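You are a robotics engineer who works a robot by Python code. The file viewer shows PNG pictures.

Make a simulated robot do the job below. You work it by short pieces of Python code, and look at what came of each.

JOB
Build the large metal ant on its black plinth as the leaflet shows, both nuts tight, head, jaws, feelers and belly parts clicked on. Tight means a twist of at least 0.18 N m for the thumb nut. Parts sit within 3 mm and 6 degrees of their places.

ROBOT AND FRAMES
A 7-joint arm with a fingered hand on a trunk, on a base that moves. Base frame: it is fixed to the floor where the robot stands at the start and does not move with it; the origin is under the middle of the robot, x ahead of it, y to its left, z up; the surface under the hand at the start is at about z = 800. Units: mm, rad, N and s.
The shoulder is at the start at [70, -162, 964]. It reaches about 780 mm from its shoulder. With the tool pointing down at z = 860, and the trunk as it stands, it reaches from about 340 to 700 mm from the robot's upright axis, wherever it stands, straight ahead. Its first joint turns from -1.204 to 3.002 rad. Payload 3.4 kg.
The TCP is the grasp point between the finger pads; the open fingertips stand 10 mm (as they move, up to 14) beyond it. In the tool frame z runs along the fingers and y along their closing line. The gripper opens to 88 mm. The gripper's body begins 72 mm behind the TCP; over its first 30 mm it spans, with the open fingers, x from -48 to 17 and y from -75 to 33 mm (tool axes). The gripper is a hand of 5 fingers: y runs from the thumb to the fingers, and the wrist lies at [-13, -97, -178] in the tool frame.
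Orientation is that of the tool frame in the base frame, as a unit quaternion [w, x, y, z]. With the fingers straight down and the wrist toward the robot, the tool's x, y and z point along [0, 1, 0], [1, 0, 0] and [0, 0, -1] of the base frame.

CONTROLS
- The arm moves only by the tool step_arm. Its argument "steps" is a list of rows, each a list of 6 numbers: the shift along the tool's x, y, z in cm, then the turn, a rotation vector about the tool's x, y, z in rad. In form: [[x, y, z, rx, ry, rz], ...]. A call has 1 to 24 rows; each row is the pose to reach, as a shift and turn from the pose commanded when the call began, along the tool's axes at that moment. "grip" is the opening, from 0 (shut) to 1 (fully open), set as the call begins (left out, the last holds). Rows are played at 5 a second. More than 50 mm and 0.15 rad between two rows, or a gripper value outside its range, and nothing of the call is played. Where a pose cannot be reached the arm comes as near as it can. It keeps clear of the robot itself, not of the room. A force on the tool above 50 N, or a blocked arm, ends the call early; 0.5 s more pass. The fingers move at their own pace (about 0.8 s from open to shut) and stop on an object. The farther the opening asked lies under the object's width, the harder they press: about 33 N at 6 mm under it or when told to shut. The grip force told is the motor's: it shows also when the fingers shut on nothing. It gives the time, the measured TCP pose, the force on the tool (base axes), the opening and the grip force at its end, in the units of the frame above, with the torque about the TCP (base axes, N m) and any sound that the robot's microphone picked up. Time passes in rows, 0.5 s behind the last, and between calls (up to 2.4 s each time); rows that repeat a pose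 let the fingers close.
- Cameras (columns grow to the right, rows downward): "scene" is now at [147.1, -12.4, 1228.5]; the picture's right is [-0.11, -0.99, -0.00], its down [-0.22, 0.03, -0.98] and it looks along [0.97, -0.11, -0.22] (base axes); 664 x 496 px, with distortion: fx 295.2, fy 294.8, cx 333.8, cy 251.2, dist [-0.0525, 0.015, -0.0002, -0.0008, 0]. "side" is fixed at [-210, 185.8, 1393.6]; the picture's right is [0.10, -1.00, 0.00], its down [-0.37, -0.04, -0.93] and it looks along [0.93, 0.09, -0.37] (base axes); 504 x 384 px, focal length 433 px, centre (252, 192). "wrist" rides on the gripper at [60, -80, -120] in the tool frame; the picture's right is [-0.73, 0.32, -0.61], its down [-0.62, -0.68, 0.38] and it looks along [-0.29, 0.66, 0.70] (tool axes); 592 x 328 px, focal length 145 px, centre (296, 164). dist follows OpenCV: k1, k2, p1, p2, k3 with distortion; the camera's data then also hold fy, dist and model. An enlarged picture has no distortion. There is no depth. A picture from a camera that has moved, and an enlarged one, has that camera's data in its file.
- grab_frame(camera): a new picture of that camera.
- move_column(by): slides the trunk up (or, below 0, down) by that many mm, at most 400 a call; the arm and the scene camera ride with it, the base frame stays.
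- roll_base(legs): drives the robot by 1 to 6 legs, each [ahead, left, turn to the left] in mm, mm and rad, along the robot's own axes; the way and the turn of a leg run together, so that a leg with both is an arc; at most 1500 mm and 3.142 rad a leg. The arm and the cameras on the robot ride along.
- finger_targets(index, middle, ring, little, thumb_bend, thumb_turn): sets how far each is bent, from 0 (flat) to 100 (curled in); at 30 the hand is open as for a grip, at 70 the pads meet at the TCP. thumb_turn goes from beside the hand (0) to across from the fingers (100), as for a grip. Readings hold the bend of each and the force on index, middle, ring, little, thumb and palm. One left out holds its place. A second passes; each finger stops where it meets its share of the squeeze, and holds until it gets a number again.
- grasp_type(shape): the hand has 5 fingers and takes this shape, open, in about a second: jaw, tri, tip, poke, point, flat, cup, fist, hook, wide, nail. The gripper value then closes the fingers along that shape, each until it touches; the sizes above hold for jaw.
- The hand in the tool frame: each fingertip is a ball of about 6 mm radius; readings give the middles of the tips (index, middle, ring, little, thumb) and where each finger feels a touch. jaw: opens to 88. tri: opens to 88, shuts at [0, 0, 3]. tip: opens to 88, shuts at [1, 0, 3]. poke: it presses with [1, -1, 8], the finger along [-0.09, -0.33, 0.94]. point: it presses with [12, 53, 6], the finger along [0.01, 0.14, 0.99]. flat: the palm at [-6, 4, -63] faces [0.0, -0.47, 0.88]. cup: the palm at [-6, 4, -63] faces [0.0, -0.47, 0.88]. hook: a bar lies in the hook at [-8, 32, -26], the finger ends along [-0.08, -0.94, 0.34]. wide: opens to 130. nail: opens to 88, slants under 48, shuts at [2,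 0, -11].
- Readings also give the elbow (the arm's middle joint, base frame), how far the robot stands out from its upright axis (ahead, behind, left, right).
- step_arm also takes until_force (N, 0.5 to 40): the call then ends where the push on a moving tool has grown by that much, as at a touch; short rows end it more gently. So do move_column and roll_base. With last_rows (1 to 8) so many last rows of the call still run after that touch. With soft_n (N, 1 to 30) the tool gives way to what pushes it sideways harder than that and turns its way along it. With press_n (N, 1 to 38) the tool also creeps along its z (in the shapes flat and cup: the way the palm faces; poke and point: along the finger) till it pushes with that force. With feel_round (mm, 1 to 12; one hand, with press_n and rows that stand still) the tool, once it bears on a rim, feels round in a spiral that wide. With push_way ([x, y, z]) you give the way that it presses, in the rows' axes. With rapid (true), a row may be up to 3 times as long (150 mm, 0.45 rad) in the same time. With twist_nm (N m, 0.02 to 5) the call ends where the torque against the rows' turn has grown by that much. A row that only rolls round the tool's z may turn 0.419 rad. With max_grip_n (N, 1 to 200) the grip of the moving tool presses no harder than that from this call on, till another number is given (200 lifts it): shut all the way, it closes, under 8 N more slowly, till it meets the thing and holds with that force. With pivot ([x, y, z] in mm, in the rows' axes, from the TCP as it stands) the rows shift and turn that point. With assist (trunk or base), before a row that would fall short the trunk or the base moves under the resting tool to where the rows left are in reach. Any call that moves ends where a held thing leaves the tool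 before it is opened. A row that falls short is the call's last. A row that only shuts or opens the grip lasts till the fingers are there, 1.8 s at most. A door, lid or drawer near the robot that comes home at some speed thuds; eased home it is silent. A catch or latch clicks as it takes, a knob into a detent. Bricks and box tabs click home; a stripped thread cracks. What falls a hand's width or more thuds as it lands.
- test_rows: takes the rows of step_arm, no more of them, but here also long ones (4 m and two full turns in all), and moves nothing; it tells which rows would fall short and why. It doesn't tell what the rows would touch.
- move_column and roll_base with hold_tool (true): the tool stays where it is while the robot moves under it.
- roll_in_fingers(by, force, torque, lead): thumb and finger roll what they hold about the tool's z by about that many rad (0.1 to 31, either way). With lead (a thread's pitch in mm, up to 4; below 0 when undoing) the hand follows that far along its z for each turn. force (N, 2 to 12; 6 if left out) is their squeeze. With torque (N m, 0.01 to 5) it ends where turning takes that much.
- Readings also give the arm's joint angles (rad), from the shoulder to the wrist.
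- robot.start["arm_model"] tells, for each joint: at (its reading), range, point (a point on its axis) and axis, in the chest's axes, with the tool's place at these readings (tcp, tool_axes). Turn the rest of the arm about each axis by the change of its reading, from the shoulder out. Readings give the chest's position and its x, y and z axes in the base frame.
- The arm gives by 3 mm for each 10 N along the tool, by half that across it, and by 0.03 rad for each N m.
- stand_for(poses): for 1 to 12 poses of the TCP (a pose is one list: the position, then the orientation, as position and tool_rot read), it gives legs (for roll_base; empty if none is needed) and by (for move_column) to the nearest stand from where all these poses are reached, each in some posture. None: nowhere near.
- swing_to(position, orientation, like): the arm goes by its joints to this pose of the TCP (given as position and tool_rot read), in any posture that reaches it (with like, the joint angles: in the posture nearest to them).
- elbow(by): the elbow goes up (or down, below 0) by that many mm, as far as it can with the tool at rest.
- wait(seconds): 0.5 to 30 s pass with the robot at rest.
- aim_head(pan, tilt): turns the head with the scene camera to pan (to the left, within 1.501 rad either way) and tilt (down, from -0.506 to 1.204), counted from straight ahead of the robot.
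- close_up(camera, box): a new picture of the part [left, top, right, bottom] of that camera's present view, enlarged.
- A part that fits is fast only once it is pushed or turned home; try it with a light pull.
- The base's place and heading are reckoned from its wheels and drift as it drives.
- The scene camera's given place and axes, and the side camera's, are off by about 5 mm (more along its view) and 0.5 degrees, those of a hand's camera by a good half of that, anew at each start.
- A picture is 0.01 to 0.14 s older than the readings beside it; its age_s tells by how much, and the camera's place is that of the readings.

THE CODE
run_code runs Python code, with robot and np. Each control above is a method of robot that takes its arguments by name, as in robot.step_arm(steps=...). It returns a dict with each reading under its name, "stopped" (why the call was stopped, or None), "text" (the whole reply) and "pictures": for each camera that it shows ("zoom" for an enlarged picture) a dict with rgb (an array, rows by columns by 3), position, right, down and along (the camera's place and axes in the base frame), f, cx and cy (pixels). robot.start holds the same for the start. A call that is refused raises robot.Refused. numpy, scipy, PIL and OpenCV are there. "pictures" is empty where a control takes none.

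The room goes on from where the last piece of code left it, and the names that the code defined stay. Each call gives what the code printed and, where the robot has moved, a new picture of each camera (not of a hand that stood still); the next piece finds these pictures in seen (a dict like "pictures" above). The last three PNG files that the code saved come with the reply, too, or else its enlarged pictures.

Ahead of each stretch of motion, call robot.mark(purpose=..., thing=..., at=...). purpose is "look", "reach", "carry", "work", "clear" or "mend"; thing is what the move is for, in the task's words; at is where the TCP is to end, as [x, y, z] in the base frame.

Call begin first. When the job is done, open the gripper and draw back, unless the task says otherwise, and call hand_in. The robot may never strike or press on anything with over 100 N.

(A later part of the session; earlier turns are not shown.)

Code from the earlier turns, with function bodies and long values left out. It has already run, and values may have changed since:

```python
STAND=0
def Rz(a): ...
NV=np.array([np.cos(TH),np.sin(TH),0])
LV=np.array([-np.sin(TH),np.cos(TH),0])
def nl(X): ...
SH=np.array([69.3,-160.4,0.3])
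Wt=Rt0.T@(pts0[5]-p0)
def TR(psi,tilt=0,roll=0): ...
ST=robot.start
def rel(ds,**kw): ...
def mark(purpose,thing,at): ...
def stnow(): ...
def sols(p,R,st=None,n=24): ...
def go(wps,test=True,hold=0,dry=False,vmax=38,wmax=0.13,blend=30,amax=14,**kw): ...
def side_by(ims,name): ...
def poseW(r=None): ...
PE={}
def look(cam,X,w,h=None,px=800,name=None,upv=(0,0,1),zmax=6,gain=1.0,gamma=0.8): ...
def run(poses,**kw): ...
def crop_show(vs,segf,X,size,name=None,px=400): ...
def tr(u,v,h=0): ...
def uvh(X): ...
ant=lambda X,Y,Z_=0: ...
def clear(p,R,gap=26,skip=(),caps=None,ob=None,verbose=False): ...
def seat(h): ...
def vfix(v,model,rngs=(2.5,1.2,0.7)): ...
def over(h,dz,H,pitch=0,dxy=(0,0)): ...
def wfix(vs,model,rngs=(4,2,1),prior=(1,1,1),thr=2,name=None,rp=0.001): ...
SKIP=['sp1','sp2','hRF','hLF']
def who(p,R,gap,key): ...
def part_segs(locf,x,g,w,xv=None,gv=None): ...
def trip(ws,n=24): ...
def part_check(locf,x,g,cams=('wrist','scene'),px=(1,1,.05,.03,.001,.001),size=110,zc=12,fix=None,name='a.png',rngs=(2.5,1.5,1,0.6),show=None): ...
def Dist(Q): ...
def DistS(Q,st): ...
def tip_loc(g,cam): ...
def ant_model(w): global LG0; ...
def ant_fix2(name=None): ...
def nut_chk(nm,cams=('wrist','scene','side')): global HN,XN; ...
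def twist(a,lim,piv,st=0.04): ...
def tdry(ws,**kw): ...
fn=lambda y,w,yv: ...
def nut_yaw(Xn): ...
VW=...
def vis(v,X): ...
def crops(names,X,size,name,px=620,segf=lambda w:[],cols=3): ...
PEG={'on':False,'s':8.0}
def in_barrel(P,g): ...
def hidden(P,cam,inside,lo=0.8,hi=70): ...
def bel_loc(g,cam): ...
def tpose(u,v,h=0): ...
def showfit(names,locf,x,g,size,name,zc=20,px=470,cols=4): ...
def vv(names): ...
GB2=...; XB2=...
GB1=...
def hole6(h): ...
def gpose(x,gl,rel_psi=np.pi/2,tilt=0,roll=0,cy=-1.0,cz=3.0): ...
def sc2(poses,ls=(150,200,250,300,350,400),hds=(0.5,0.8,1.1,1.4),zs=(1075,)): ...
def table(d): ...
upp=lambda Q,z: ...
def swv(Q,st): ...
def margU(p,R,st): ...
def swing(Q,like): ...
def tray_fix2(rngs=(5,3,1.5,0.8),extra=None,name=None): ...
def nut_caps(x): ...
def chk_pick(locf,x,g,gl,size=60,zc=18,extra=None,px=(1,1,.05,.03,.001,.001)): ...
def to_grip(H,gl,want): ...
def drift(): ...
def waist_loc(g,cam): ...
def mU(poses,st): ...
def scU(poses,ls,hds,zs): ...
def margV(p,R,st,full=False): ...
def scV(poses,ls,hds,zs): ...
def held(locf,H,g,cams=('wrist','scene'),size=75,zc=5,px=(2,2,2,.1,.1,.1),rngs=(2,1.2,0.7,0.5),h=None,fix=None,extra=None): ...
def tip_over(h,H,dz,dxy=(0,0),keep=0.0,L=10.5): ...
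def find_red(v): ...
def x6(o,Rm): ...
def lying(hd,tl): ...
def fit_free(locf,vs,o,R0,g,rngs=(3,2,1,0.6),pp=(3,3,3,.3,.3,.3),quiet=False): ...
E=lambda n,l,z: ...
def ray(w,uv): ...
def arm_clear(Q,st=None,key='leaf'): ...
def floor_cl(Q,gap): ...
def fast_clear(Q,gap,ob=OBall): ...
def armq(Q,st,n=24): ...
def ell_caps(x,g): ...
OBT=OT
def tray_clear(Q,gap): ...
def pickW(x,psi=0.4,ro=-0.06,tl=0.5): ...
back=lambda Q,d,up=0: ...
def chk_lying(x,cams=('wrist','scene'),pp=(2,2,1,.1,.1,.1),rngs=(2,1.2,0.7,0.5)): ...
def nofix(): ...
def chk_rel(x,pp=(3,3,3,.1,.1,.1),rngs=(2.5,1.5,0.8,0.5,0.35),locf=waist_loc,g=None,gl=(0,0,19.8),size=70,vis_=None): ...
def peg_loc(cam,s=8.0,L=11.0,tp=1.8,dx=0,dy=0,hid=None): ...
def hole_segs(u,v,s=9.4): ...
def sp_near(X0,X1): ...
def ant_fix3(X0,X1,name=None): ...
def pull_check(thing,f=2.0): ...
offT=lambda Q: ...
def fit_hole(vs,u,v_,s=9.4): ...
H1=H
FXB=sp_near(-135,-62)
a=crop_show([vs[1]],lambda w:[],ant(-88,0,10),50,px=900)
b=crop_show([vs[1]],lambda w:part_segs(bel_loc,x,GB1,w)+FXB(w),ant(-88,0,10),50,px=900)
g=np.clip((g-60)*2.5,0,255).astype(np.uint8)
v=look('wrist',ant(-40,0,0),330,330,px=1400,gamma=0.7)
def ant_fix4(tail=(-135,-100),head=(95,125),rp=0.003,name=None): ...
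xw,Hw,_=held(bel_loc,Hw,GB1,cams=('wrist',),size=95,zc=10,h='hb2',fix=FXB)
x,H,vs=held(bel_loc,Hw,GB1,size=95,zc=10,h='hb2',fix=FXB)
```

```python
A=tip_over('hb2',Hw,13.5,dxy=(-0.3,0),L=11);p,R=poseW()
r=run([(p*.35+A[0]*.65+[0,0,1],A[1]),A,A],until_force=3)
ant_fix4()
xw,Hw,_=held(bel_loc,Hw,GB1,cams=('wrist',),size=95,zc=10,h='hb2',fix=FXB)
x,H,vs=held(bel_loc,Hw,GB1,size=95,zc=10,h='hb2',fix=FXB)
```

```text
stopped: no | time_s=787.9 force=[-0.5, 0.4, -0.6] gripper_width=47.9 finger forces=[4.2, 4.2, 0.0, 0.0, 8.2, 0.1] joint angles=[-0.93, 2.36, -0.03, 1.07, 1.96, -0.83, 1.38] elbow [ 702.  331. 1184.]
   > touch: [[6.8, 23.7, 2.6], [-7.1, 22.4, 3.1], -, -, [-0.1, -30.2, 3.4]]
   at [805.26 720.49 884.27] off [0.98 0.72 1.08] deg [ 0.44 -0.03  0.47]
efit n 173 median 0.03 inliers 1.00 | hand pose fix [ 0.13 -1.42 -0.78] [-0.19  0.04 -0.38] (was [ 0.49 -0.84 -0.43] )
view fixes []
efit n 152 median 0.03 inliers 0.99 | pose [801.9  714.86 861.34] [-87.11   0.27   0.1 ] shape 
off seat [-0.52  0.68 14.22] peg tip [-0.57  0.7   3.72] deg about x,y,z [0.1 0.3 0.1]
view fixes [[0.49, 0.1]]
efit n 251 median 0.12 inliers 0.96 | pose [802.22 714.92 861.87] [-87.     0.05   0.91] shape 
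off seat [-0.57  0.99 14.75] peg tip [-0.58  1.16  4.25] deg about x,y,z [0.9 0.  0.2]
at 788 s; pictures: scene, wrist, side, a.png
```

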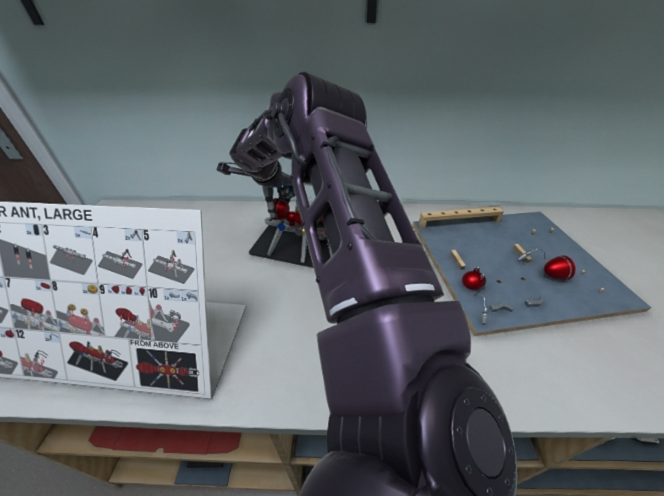

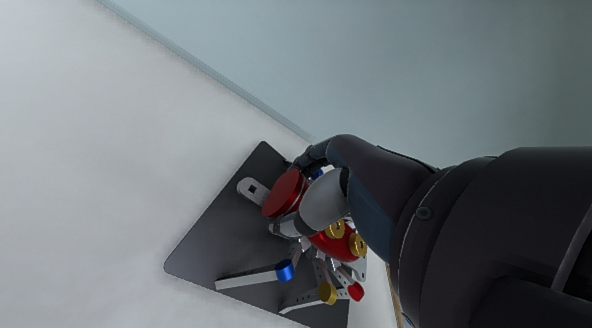

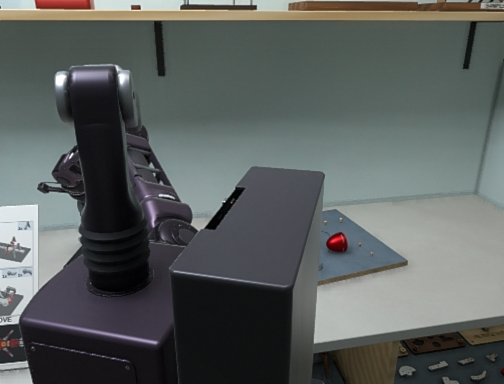

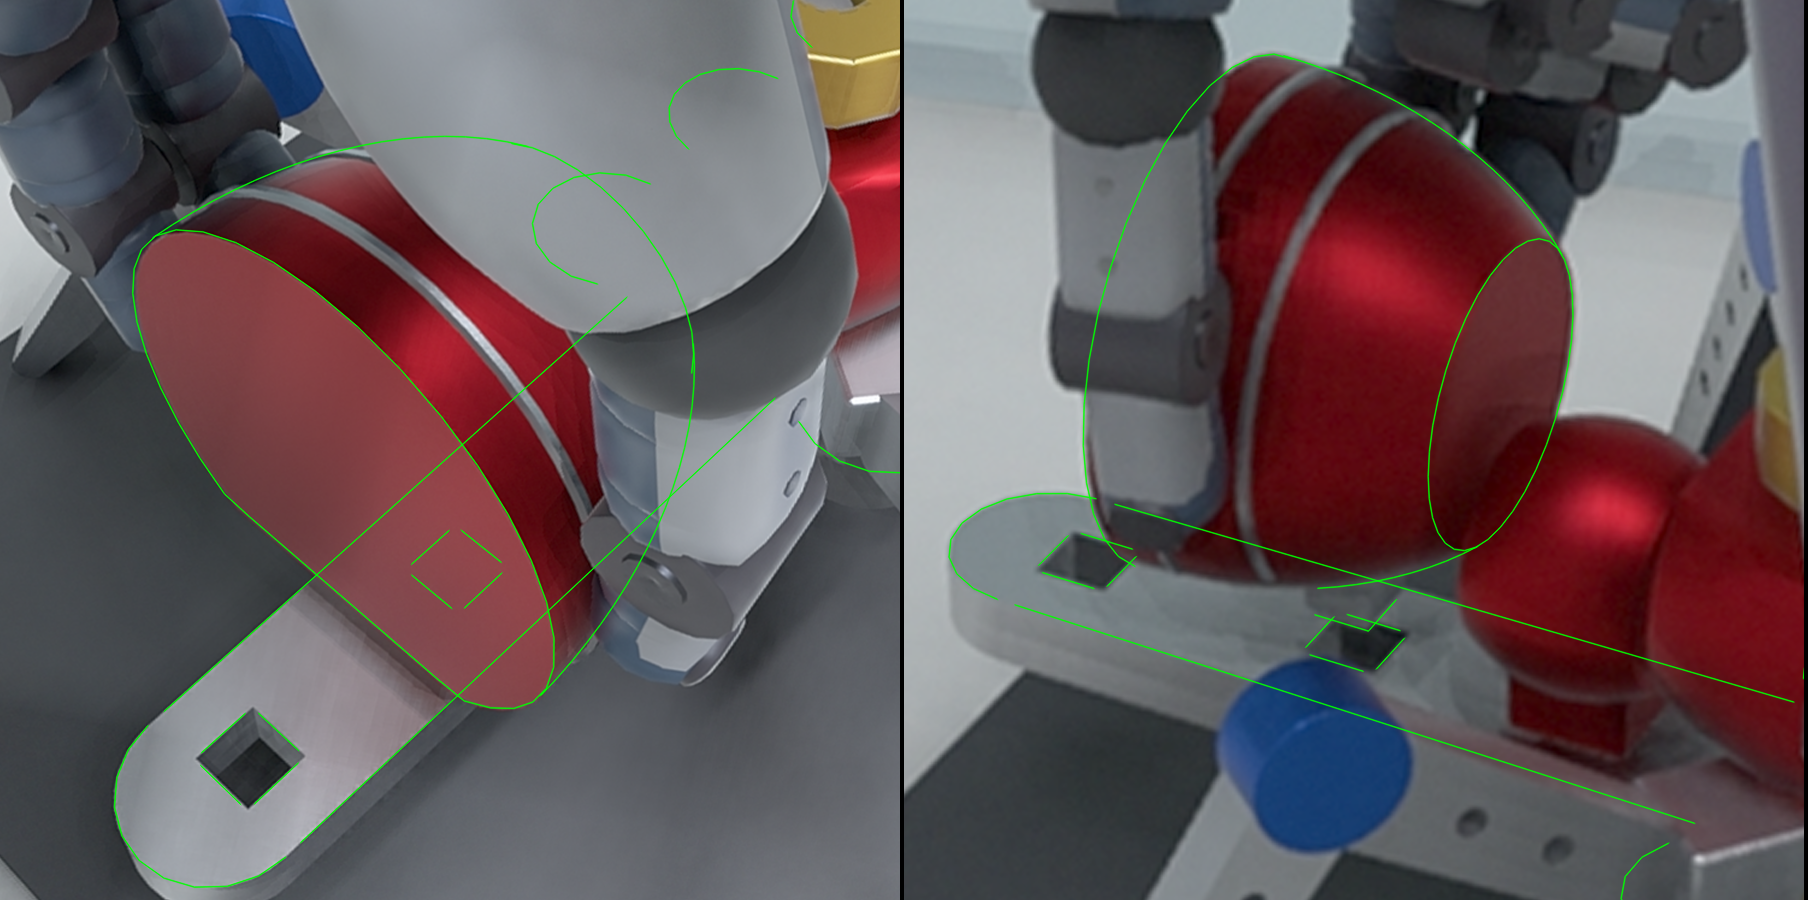

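```python
def insert(h,H,zs=(13,12,10.5,9,7,5,3.5,2,1,0),dxy=(0,0),uf=2.2,L=11,**kw):
    return run([tip_over(h,H,z,dxy=dxy,L=L) for z in zs],until_force=uf,**kw)
r=insert('hb2',Hw,dxy=(0,-0.1))
ant_fix4()
xw,Hw,_=held(bel_loc,Hw,GB1,cams=('wrist',),size=95,zc=10,h='hb2',fix=FXB)
x,H,vs=held(bel_loc,Hw,GB1,size=95,zc=10,h='hb2',fix=FXB)
```

```text
stopped: no | time_s=790.4 force=[0.6, -0.3, -0.1] gripper_width=41.8 finger forces=[5.1, 4.9, 0.0, 0.0, 9.0, 0.0] joint angles=[-0.96, 2.37, -0.03, 1.06, 1.96, -0.82, 1.41] elbow [ 700.  336. 1174.]
   > touch: [[7.6, 23.0, 2.9], [-6.1, 21.4, 3.0], -, -, [-0.2, -29.0, 2.5]]
   at [803.93 721.16 872.12] off [-0.28  1.71  2.45] deg [ 0.04 -0.22  0.02]
efit n 176 median 0.04 inliers 1.00 | hand pose fix [-0.17 -1.4   0.14] [-0.2   0.04 -0.45] (was [0.18 0.28 0.82] )
view fixes []
efit n 143 median 0.03 inliers 1.00 | pose [801.34 714.54 848.62] [-87.42  -1.24   1.87] shape 
off seat [-0.23  0.1   1.5 ] peg tip [-0.    0.44 -8.99] deg about x,y,z [ 1.9 -1.2 -0.2]
view fixes [[0.6, 0.23]]
efit n 253 median 0.10 inliers 0.98 | pose [802.1  714.64 849.21] [-87.22  -1.48   3.81] shape 
off seat [-0.29  0.87  2.08] peg tip [-0.02  1.56 -8.39] deg about x,y,z [ 3.8 -1.5  0. ]
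at 790 s; pictures: scene, wrist, side, a.png
```

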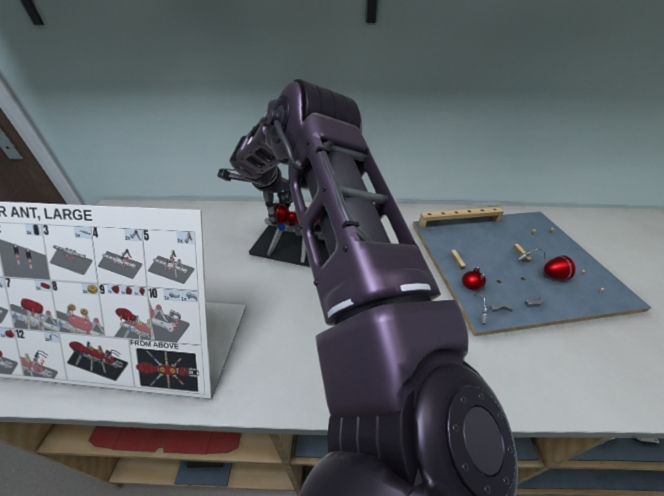

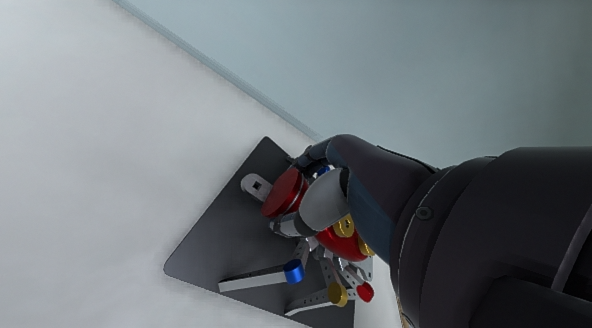

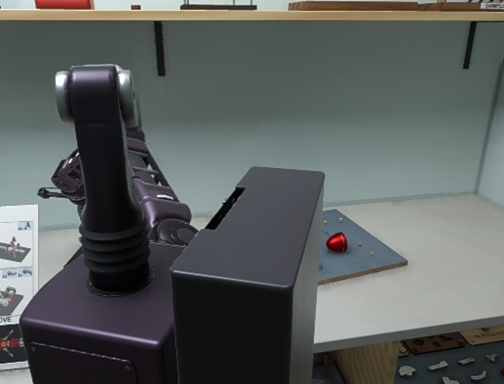

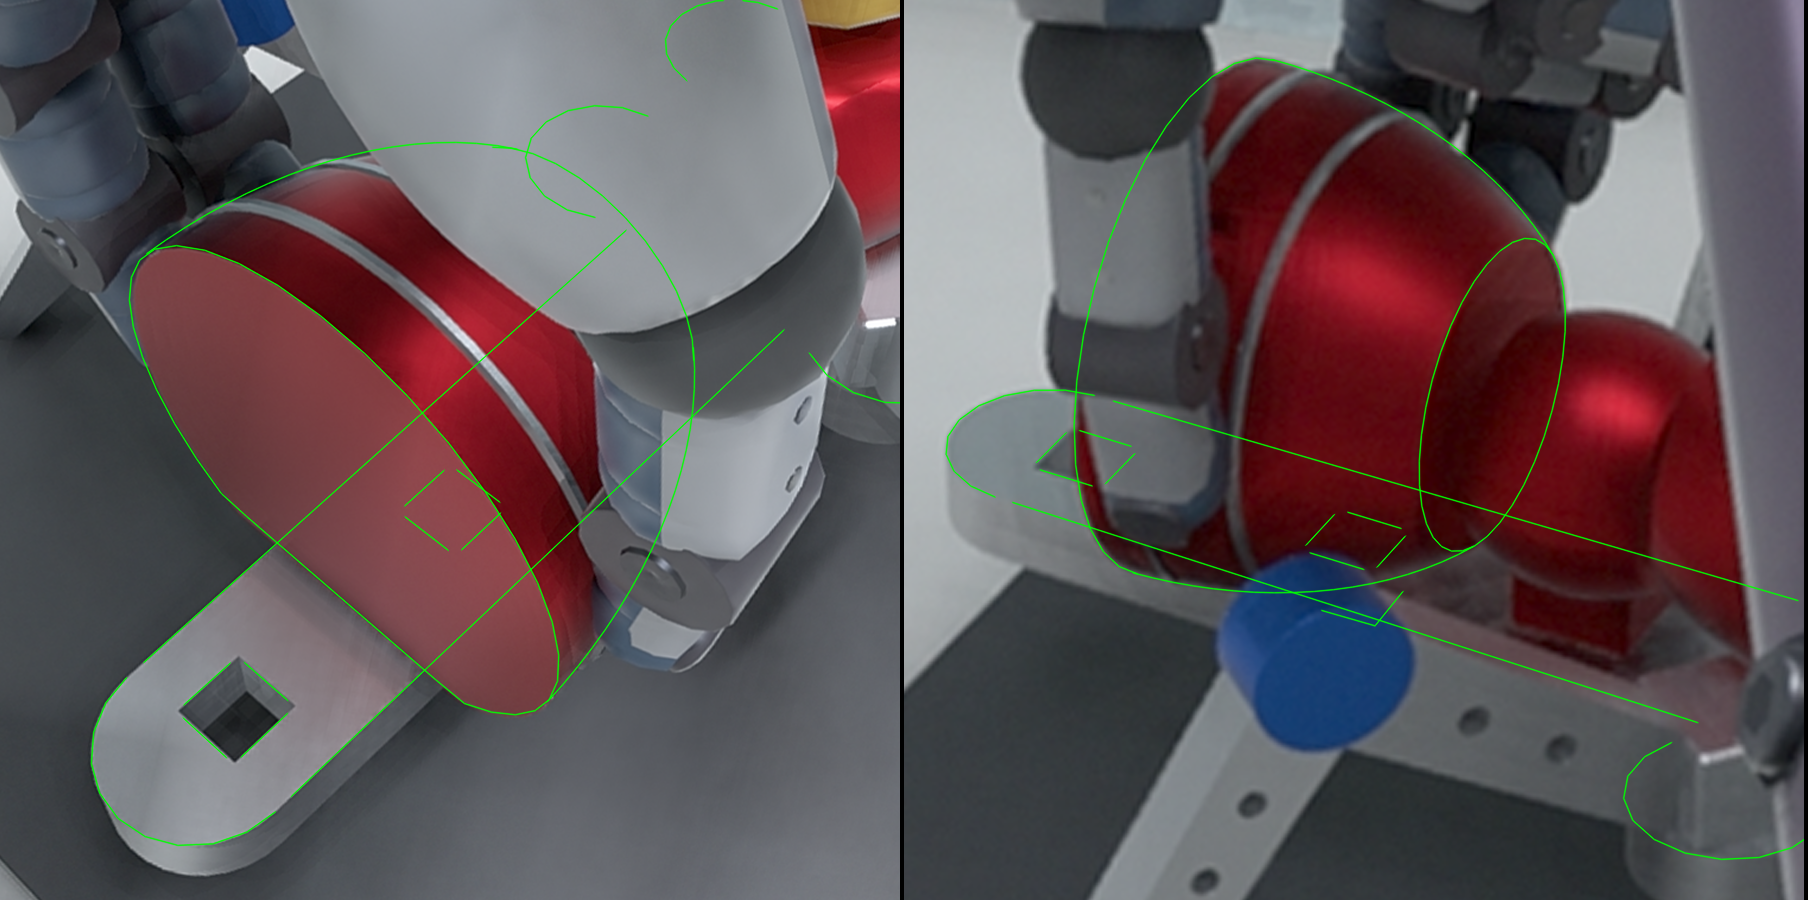

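```python
mark('work','ringed belly part: press home',over('hb2',0,Hw)[0])
def press(h,H,zs=(1,0,-1,-2,-3,-4,-5),uf=8,gn=16,keep=0.4):
    return run([tip_over(h,H,z,keep=keep,L=5) for z in zs],until_force=uf,grip=0,max_grip_n=gn)
r=press('hb2',Hw)
ant_fix4()
xw,Hw,_=held(bel_loc,Hw,GB1,cams=('wrist',),size=95,zc=10,h='hb2',fix=FXB)
```

```text
stopped: stopped in row 7: the force on the tool  | time_s=792.6 force=[0.3, -1.3, 1.9] gripper_width=39.9 finger forces=[8.8, 8.1, 0.1, 0.0, 16.5, 0.1] joint angles=[-0.97, 2.34, 0.0, 1.04, 1.97, -0.82, 1.36] elbow [ 706.  331. 1168.]
   > touch: [[7.9, 24.2, 3.4], [-6.9, 21.7, 3.1], -, -, [0.4, -29.8, 3.1]]
   > heard: snap
   at [805.18 719.13 869.08] off [1.25 0.12 4.14] deg [0.2  0.23 0.62]
efit n 168 median 0.03 inliers 1.00 | hand pose fix [-0.66 -0.23 -0.58] [-0.31  0.05 -0.37] (was [-0.14  0.2  -0.42] )
view fixes []
efit n 146 median 0.03 inliers 0.99 | pose [801.79 714.29 846.6 ] [-86.85  -0.06   0.41] shape 
off seat [ 0.04  0.54 -0.52] peg tip [  0.05   0.61 -11.02] deg about x,y,z [ 0.4 -0.1  0.3]
at 793 s; pictures: scene, wrist, side, a.png
```

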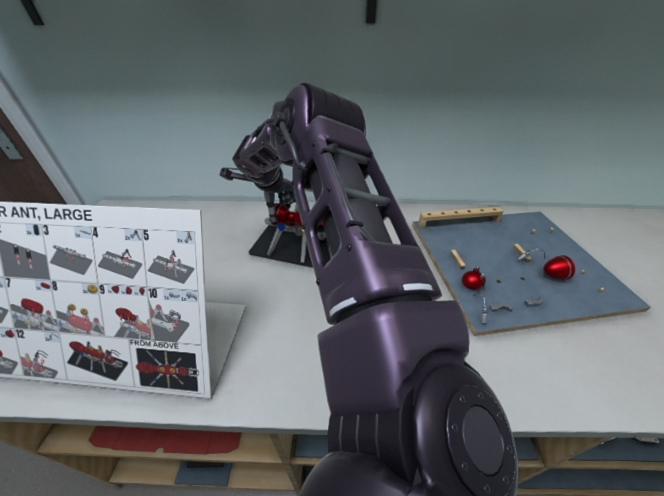

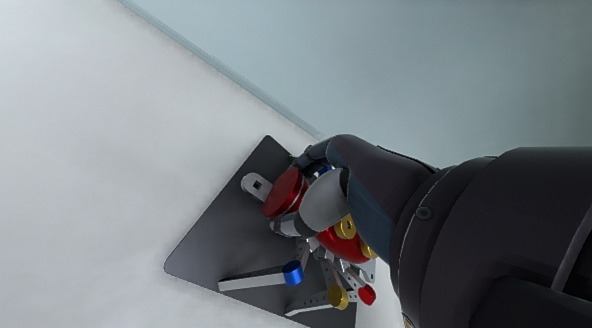

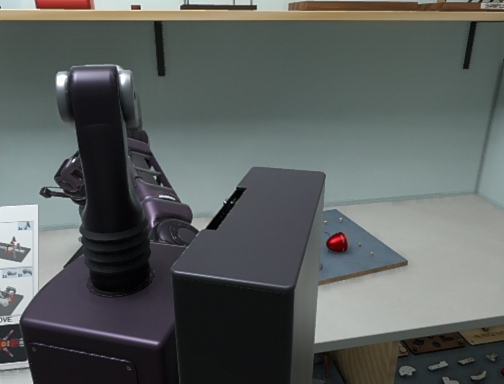

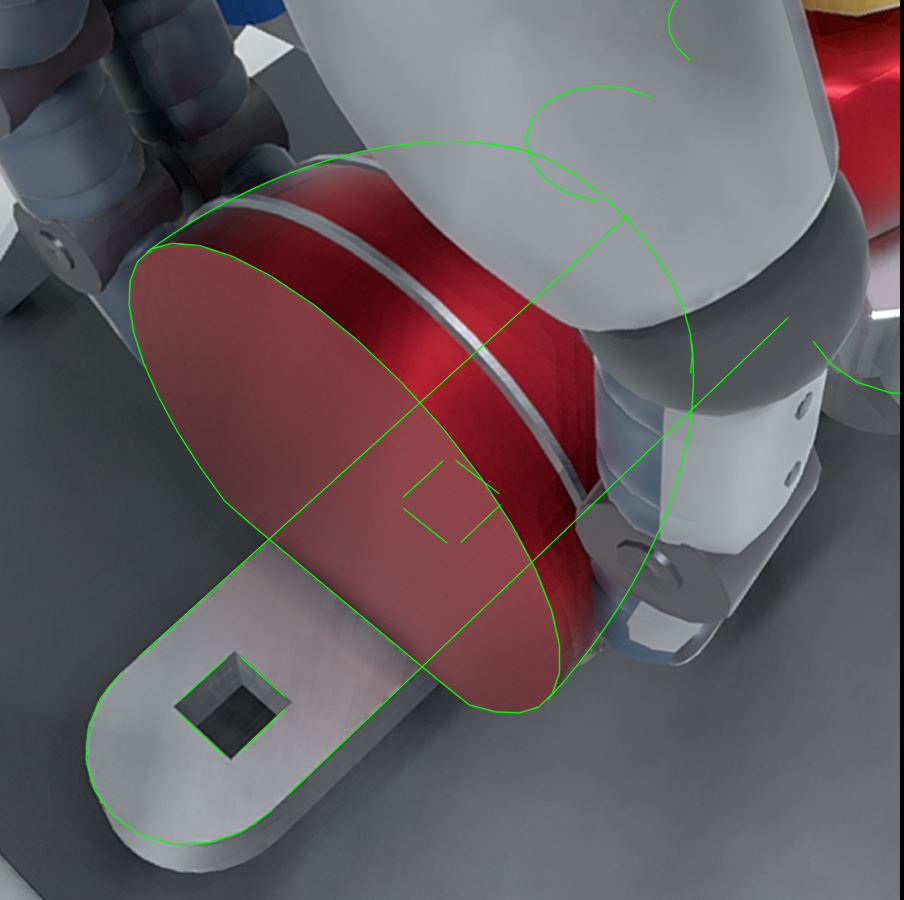

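```python
mark('work','ringed belly part: light pull',poseW()[0]);z0=ST['position'][2]
r=rel([[0,0,z] for z in (0.7,1.4,2.0,2.5,2.5)],until_force=4.5);print('hand rose',r['position'][2]-z0)
ant_fix4();xw,Hw,_=held(bel_loc,Hw,GB1,cams=('wrist',),size=95,zc=10,h='hb2',fix=FXB)
GL2=(4.0,0,21.2);p,R=poseW()
Q=offT(gpose(XB2,GL2,cy=-3));A=gpose(seat('hb1'),GL2,cy=-3)
ws=[(p+[0,0,50],R),(p+[0,-12,82],R),(np.array([810,420,955.]),TR(0.27,-0.1,0.03)),(Q[0]+[0,25,92],TR(0.44,0,0)),upp(Q,62),Q,upp(Q,25),upp(Q,70),(np.array([812,300,962.]),TR(0.37,-0.08,0.03)),(np.array([808,600,965.]),TR(0.12,0,0)),upp(A,90),upp(A,24),A,upp(A,-4)]
print(trip(ws));print([margV(*upp(Q,z),stnow()) for z in (0,25,60)],[margV(*upp(A,z),stnow()) for z in (0,25,60)])
print(clear(*gpose(XB2,GL2,cy=-3),gap=84,ob=OBT,skip=('bel1','bel2'),verbose=True),clear(p,R,gap=77,skip=('bel1',),verbose=True))
```

```text
stopped: no | time_s=793.7 force=[2.8, -0.2, -2.3] gripper_width=39.6 finger forces=[9.5, 8.5, 0.0, 0.0, 15.2, 0.0] joint angles=[-0.96, 2.34, -0.0, 1.06, 1.97, -0.82, 1.37] elbow [ 703.  331. 1171.]
   > touch: [[8.3, 24.5, 2.7], [-6.6, 20.8, 2.8], -, -, [0.8, -29.2, 2.4]]
   at [804.84 718.84 869.52]
hand rose 0.39999999999997726
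efit n 168 median 0.03 inliers 1.00 | hand pose fix [-0.7  -0.26 -0.55] [-0.32  0.07 -0.39] (was [-0.19  0.13 -0.38] )
view fixes []
efit n 147 median 0.03 inliers 0.98 | pose [801.7  714.34 846.73] [-86.87  -0.07   0.34] shape 
off seat [-0.01  0.45 -0.4 ] peg tip [  0.     0.52 -10.9 ] deg about x,y,z [ 0.3 -0.1  0.3]
every row is in reach
[-1, -1, -1] [0.13, 0.19, 0.25]
[(12.8, 'fe2'), (13.1, 'floor'), (33.1, 'bars')] [(3.1, 'B1'), (16.9, 'nutR'), (17.7, 'waist')]
at 794 s; pictures: scene, wrist, side, a.png
```

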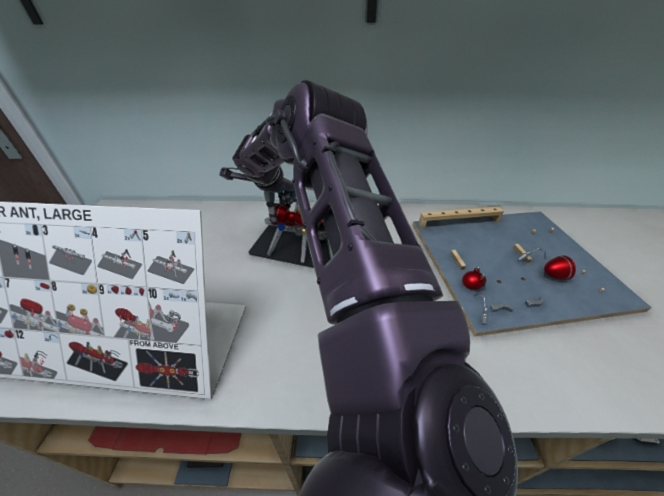

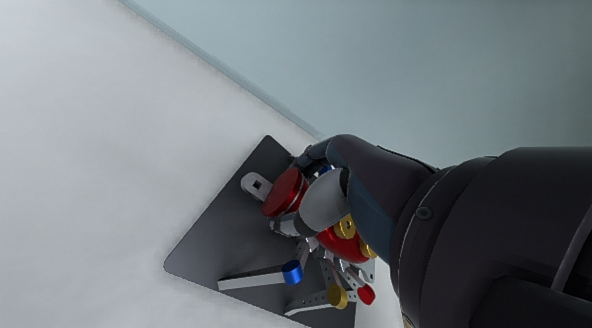

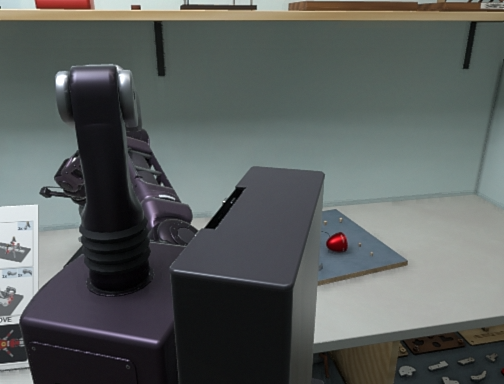

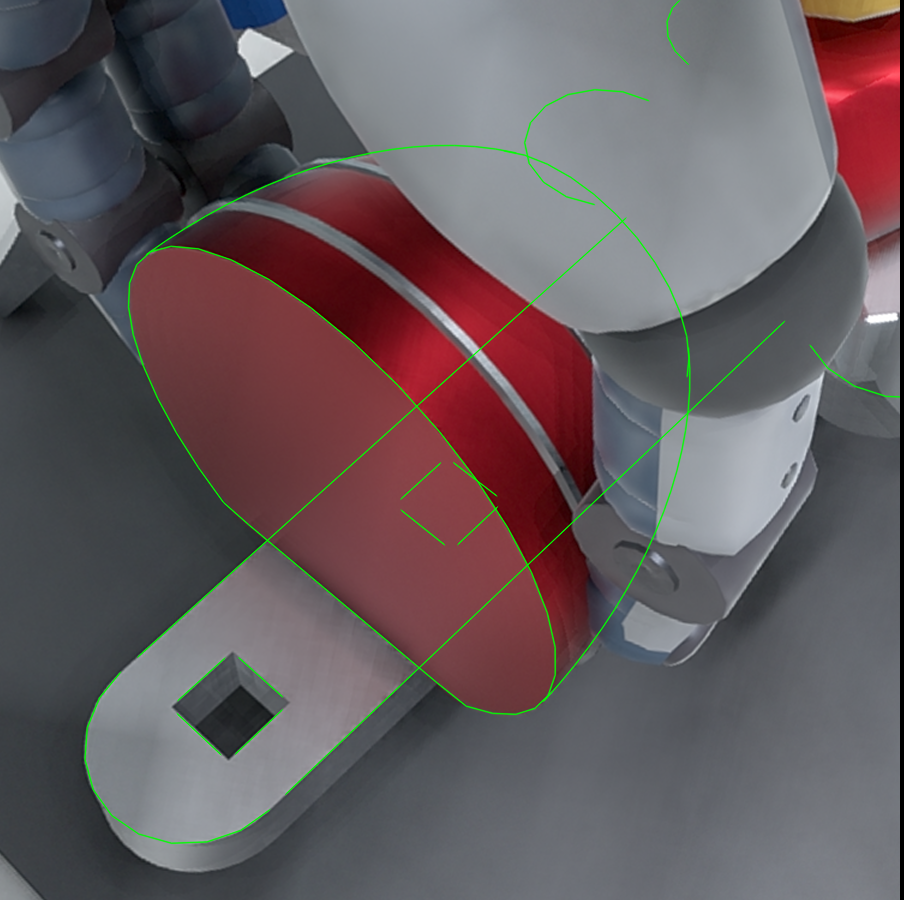

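```python
st=stnow()
for t,ro in [(0,0),(-0.1,0),(-0.15,0.1),(0,0.1),(0,0.2)]:
    Q=offT(gpose(XB2,GL2,cy=-3,tilt=t,roll=ro));A=gpose(seat('hb1'),GL2,cy=-3,tilt=t,roll=ro);print(t,ro,[margV(*upp(Q,z),st) for z in (0,25,60)],[margV(*upp(A,z),st) for z in (0,25,60)])
Q=offT(gpose(XB2,GL2,cy=-3))
for m,q,e,D in sorted(sols(*Q,st,48),key=lambda x:-x[0])[:14]: print('   m %.2f'%m,np.round(q,2),np.round(nl(e)),round(D))
print([ (j['range']) for j in robot.start['arm_model']['joints']] if 'joints' in robot.start['arm_model'] else robot.start['arm_model'])
print(who(*poseW(),73,'B1'))
```

```text
0 0 [-1, -1, -1] [0.13, 0.19, 0.25]
-0.1 0 [0.22, 0.22, 0.2] [0.05, 0.11, 0.17]
-0.15 0.1 [0.25, 0.25, 0.25] [-1, -1, 0.04]
0 0.1 [-1, -1, -1] [0.08, 0.14, 0.2]
0 0.2 [-1, -1, -1] [-1, 0.05, 0.11]
{'at': [2.50717, 0.41347, -1.9703, 1.21981, 1.92004, -1.41005, 0.72414], 'range': [[-1.15192, 2.96706], [-0.40143, 2.56563], [-2.56563, 2.56563], [0.03491, 2.51327], [-2.86234, 2.86234], [-1.41372, 1.41372], [-3.00197, 3.00197]], 'point': [[69.3, -93.8, 0.2], [69.3, -160.4, 0.3], [119.5, -197.6, 68.7], [252.0, -260.2, 230.3], [318.7, -224.5, 275.9], [440.5, -108.3, 332.1], [473.7, -108.4, 288.2]], 'axis': [[0.0, -1.0, 0.0013], [0.8058, -0.0008, -0.5922], [0.5423, -0.4009, 0.7384], [-0.6498, 0.357, 0.671], [0.6866, 0.6544, 0.3167], [0.5287, -0.7485, 0.4003], [0.6025, -0.0013, -0.7982]], 'slides': [False, False, False, False, False, False, False], 'tcp': [537.6, -96.0, 154.3], 'tool_axes': [[0.0001, 1.0, -0.0016], [1.0, -0.0001, 0.0008], [0.0008, -0.0016, -1.0]]}
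[(3.7, 7, [-7.0, 44.0, -12.0], 8.5), (5.7, 6, [-7.0, 36.0, 3.0], 6.5), (11.4, 8, [-8.0, 44.0, -32.0], 9.5)]
at 794 s; pictures: none, as the robot has not moved
```

```python
for t in (0,-0.03,-0.05,-0.07,-0.1):
    Q=offT(gpose(XB2,GL2,cy=-3,tilt=t));S_=sorted(sols(*Q,st,144),key=lambda x:-x[0]);print(t,len(S_))
    for m,q,e,D in S_[:2]+S_[-1:]: print('   m %.2f'%m,np.round(q,2),np.round(nl(e)),round(D))
```

```text
0 0
-0.03 229
   m 0.30 [ 1.62  2.23 -2.01  0.34  2.52 -1.07 -1.17] [ 580.  -14. 1050.] 572
   m 0.30 [ 1.63  2.24 -1.98  0.34  2.48 -1.07 -1.17] [ 580.  -14. 1049.] 572
   m 0.00 [-1.15  1.16 -2.42  0.34  2.68  1.38  1.77] [ 608.    8. 1034.] 572
-0.05 214
   m 0.32 [ 1.51  2.25 -2.22  0.46 -0.31  0.96  1.93] [ 573.  -19. 1066.] 568
   m 0.32 [ 1.49  2.24 -2.25  0.46 -0.27  0.96  1.92] [ 573.  -18. 1067.] 568
   m 0.00 [2.09 1.94 0.68 0.46 2.64 1.41 1.72] [ 620.   19. 1028.] 568
-0.07 199
   m 0.30 [ 1.44  2.26 -2.26  0.53 -0.22  0.9   1.91] [ 568.  -21. 1076.] 565
   m 0.30 [ 1.46  2.27 -2.23  0.53 -0.27  0.9   1.92] [ 567.  -22. 1074.] 565
   m 0.00 [ 2.17  2.2  -0.6   0.53 -2.5   1.41  2.02] [588.   2. 996.] 565
-0.1 196
   m 0.28 [ 1.39  2.28 -2.26  0.63 -0.18  0.82  1.89] [ 563.  -23. 1087.] 560
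   m 0.28 [ 1.4   2.29 -2.23  0.63 -0.24  0.82  1.91] [ 562.  -24. 1085.] 560
   m 0.00 [2.17 1.84 0.8  0.63 2.45 1.41 1.59] [ 641.   38. 1029.] 560
at 794 s; pictures: none, as the robot has not moved
```

```python
def Dof(Q,st=None):
    n_,l,hd,zc=st or stnow();c=NV*n_+LV*l+[0,0,zc];Rb=Rz(hd);return round(float(np.linalg.norm(Rb.T@(Q[0]+Q[1]@Wt-c)-SH)))
for t,ro in [(0,0),(-0.06,0),(-0.06,-0.1),(-0.05,-0.15),(-0.04,-0.2),(-0.08,-0.15),(0,-0.25)]:
    Q=offT(gpose(XB2,GL2,cy=-3,tilt=t,roll=ro));A=gpose(seat('hb1'),GL2,cy=-3,tilt=t,roll=ro);print(t,ro,[Dof(upp(Q,z)) for z in (0,60)],[Dof(upp(A,z)) for z in (-4,60)],margV(*Q,st,True))
```

```text
0 0 [576, 574] [526, 527] -1
-0.06 0 [567, 564] [533, 534] (np.float64(0.09), [1.73, 1.87, 1.63, 0.5, -1.09, -1.31, -1.56], 567)
-0.06 -0.1 [561, 557] [521, 520] (np.float64(0.2), [1.56, 2.37, -2.02, 0.61, 2.64, -0.87, -1.21], 561)
-0.05 -0.15 [560, 556] [514, 512] (np.float64(0.18), [2.04, 2.39, -1.1, 0.62, 1.37, -1.22, -1.05], 560)
-0.04 -0.2 [560, 555] [507, 505] (np.float64(0.18), [2.09, 2.39, -1.02, 0.63, 1.32, -1.24, -1.09], 560)
-0.08 -0.15 [556, 552] [517, 516] (np.float64(0.17), [1.36, 1.88, 2.39, 0.69, -1.27, -1.23, -1.82], 556)
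0 -0.25 [564, 558] [498, 495] (np.float64(0.14), [1.67, 2.41, -1.93, 0.56, 2.66, -0.92, -1.31], 564)
at 794 s; pictures: none, as the robot has not moved
```

```python
KW2=dict(cy=-3,tilt=-0.06,roll=-0.12)
Q=offT(gpose(XB2,GL2,**KW2));A=gpose(seat('hb1'),GL2,**KW2);p,R=poseW()
print([margV(*upp(A,z),st) for z in (-4,25,60)])
ws=[(p+[0,0,50],R),(p+[0,-12,82],R),(np.array([810,420,955.]),TR(0.27,-0.1,0.0)),(Q[0]+[-5,30,88],Q[1]),upp(Q,50),Q,upp(Q,25),upp(Q,70),(np.array([812,300,962.]),TR(0.37,-0.1,-0.03)),(np.array([808,600,975.]),TR(0.12,-0.06,-0.1)),upp(A,95),upp(A,24),A,upp(A,-4)]
tt=trip(ws);print(tt)
if 'every row' in tt:
    SKIP.append('hb2')
    mark('clear','ringed belly part',p+[0,0,48]);s=-R[:,1]*2.5
    r=rel([s*.5,s]+[s+[0,0,z] for z in (5,15,30,50)],grip=62/88)
    if not r['stopped']:
        mark('reach','pointed belly part',Q[0]);p,R=poseW()
        r=go([(p+[0,-12,32],R),(np.array([810,420,955.]),TR(0.27,-0.1,0.0)),(Q[0]+[-5,30,88],Q[1]),upp(Q,50)],grip=72/88)
        PEG['on']=False
        x,H=chk_pick(bel_loc,XB2,GB2,GL2,size=85,zc=22)
```

```text
[0.11, 0.18, 0.24]
would fall short: row 9 (row 9: joint 2, 5 at its end (1 is at the shoulder); short by 12.0 mm and 0.0 rad; another posture of the arm reaches the las
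at 794 s; pictures: scene, wrist, side
```

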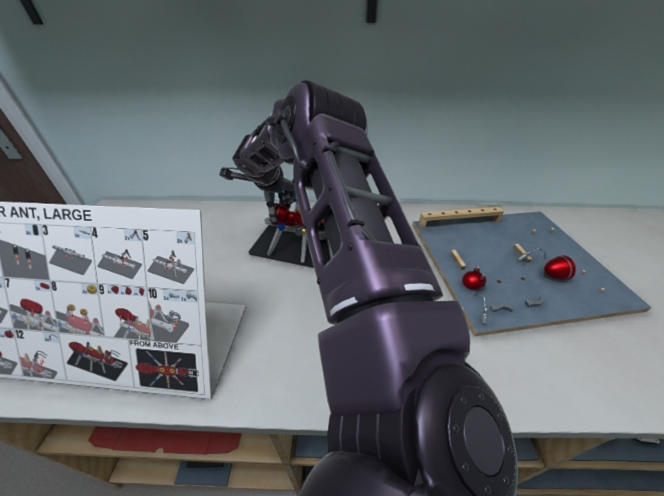

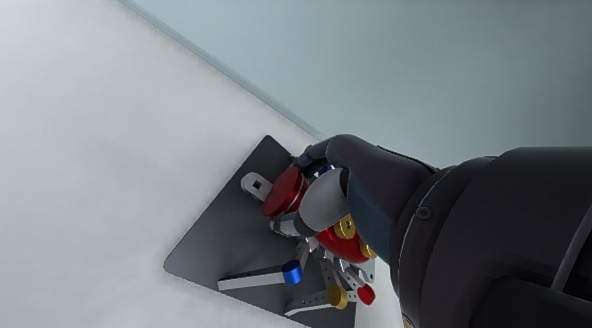

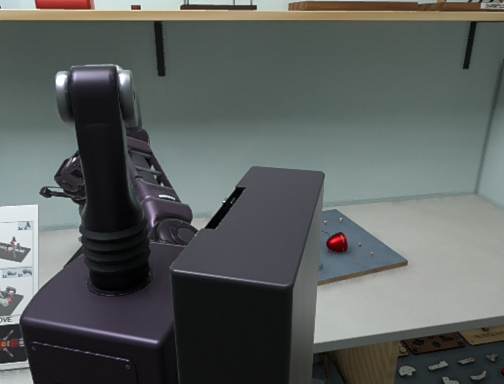

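```python
for t,ro in [(-0.08,0.03),(-0.15,0.08),(-0.25,0.12),(-0.3,0.2)]:
  for t2 in [(-0.08,-0.05),(-0.15,0.0)]:
    ws=[(p+[0,0,50],R),(p+[0,-12,82],R),(np.array([810,420,955.]),TR(0.27,-0.1,0.0)),(Q[0]+[-5,30,88],Q[1]),upp(Q,50),Q,upp(Q,25),(Q[0]+[-3,15,70],TR(0.46,*t2)),(np.array([815,200,945.]),TR(0.42,t,ro)),(np.array([812,300,962.]),TR(0.37,t,ro)),(np.array([810,450,968.]),TR(0.25,t*.7,ro*.3)),(np.array([808,600,975.]),TR(0.12,-0.06,-0.1)),upp(A,95),upp(A,24),A,upp(A,-4)]
    print(t,ro,t2,trip(ws))
```

```text
-0.08 0.03 (-0.08, -0.05) every row is in reach
-0.08 0.03 (-0.15, 0.0) every row is in reach
-0.15 0.08 (-0.08, -0.05) every row is in reach
-0.15 0.08 (-0.15, 0.0) every row is in reach
-0.25 0.12 (-0.08, -0.05) every row is in reach
-0.25 0.12 (-0.15, 0.0) every row is in reach
-0.3 0.2 (-0.08, -0.05) every row is in reach
-0.3 0.2 (-0.15, 0.0) every row is in reach
at 794 s; pictures: scene, wrist, side
```

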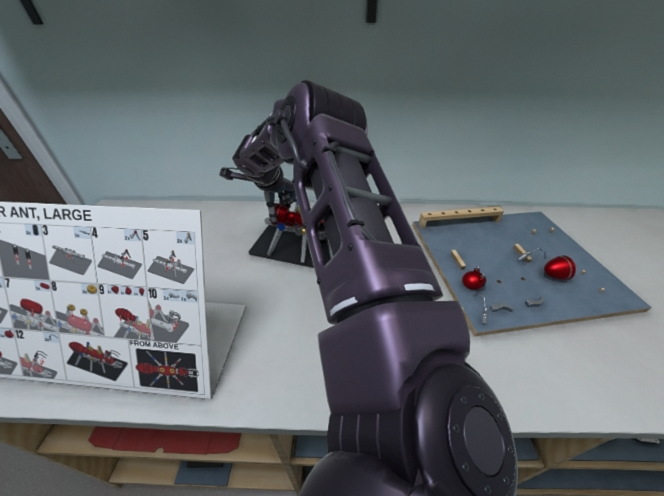

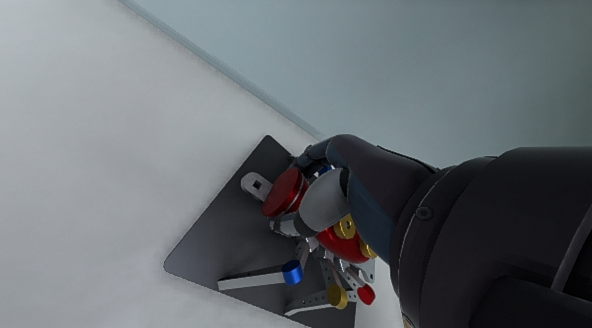

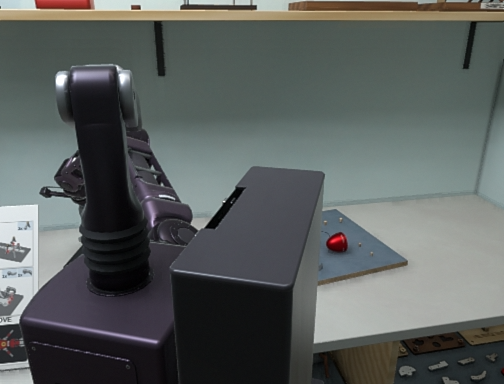

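```python
SKIP.append('hb2')
mark('clear','ringed belly part',p+[0,0,48]);s=-R[:,1]*2.5
r=rel([s*.5,s]+[s+[0,0,z] for z in (5,15,30,50)],grip=62/88)
if not r['stopped']:
    mark('reach','pointed belly part',Q[0]);p,R=poseW()
    r=go([(p+[0,-12,32],R),(np.array([810,420,955.]),TR(0.27,-0.12,0.03)),(np.array([818,230,945.]),TR(0.4,-0.12,0.03)),(Q[0]+[-5,25,85],Q[1]),upp(Q,50)],grip=72/88)
    PEG['on']=False
    x,H=chk_pick(bel_loc,XB2,GB2,GL2,size=85,zc=22)
```

```text
stopped: no | time_s=795.4 force=[-0.8, -0.8, 0.7] gripper_width=61.8 finger forces=[0.0, 0.1, 0.1, 0.0, 0.1, 0.0] joint angles=[-0.83, 2.35, -0.01, 1.07, 1.96, -0.92, 1.32] elbow [ 696.  316. 1196.]
   at [800.4  718.98 921.57]
stopped: no | time_s=800.0 force=[0.1, 0.2, 0.7] gripper_width=71.5 finger forces=[0.0, 0.1, 0.0, 0.0, 0.0, 0.0] joint angles=[1.47, 2.47, -1.81, 0.78, 2.46, -0.88, -1.05] elbow [ 519.  -43. 1091.]
   at [855.28  59.41 888.82] off [-1.51  2.44 -1.59] deg [ 0.08  0.34 -0.07]
efit n 130 median 0.10 inliers 0.85 | hand pose fix [-0.03 -3.76 -0.24] [-0.13  0.08  0.01] (was [-0.01 -0.37  0.22] )
efit n 144 median 0.06 inliers 0.97 | pose [852.21  55.76 815.92] [-63.58   0.42   0.03] shape 
in tool [  5.4 -11.1  71.5] tips [[8.6, 40.5, 2.5], [-7.2, 42.4, 3.2], [0.3, -43.5, 2.2]]
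grip point in tool [-0.  -8.7 50.7] [255.06 117.17   0.01]
at 800 s; pictures: scene, wrist, side, a.png
```

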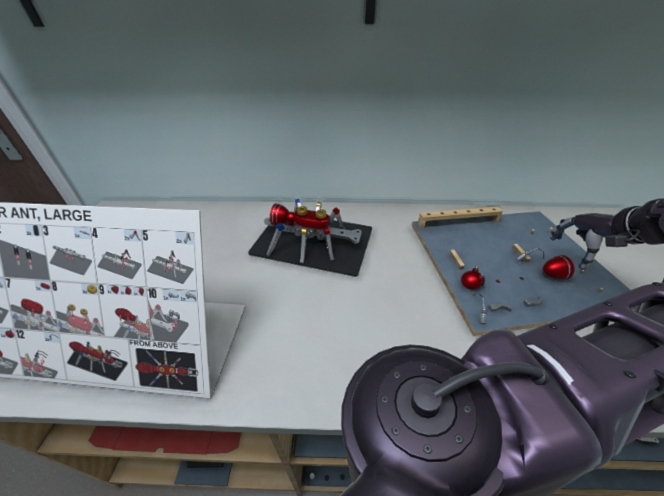

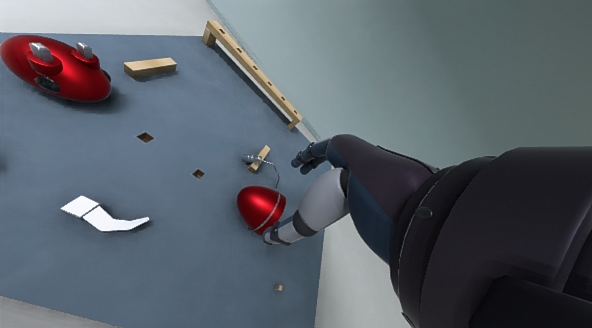

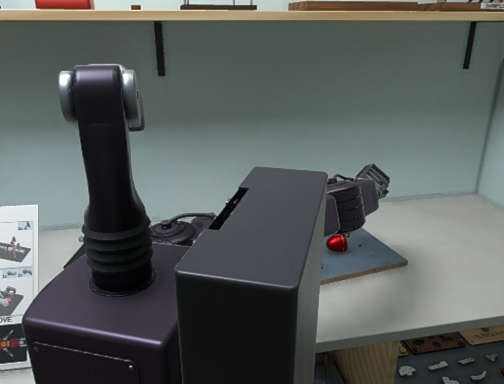

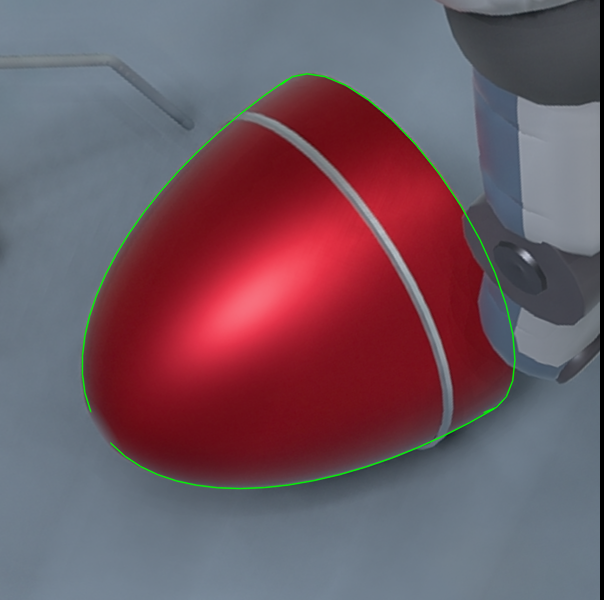

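```python
HOLES=[(115,115.2),(175,115.2)]
th=lambda w:sum([hole_segs(u,v_,9.3) for u,v_ in HOLES],[])
v=tray_fix2(extra=th,rngs=(6,4,2.5,1.5,0.8),name='b.png');print(PE[tuple(np.round(ST['position'],0))+(STAND,)])
x,H,vs=part_check(bel_loc,XB2,GB2,cams=('wrist',),px=(1.5,1.5,.05,.03,.001,.001),size=85,zc=22,name=None);print(uvh(x[:3]),np.round(H[0]+H[1]@np.array(GL2),1))
VW['X_fe2']=look('wrist',tr(225,178,15),130,110,px=1200,gamma=0.7);VW['Xs_fe2']=look('scene',tr(225,178,15),130,110,px=700,gamma=0.7)
VW['X_head']=look('wrist',tr(50,115,22),100,100,px=1000,gamma=0.7);VW['X_jaw2']=look('wrist',tr(155,45,8),80,80,px=900,gamma=0.7)
side_by([VW['X_fe2']['rgb'],VW['Xs_fe2']['rgb']],'a.png');side_by([VW['X_head']['rgb'],VW['X_jaw2']['rgb']],'c.png')
print([ (uvh(a).round(),uvh(b).round(),c) for a,b,c in OBT['fe2']])
```

```text
efit n 151 median 0.05 inliers 0.97 | hand pose fix [-2.2  -4.61  0.13] [-0.04 -0.06 -0.01] (was [-0.01 -0.37  0.22] )
[-2.2  -4.61  0.13]
efit n 141 median 0.08 inliers 0.97 | pose [850.43  54.9  815.97] [-63.61   0.45   0.03] shape 
in tool [  5.2 -11.   71.8] tips [[8.6, 40.5, 2.5], [-7.2, 42.4, 3.2], [0.3, -43.5, 2.2]]
[255.04 115.19   0.05] [-0.1 -8.6 51. ]
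[(array([200., 180.,   8.]), array([235., 190.,  45.]), 6), (array([235., 190.,  45.]), array([270., 190.,   5.]), 3)]
at 800 s; pictures: b.png, a.png, c.png
```

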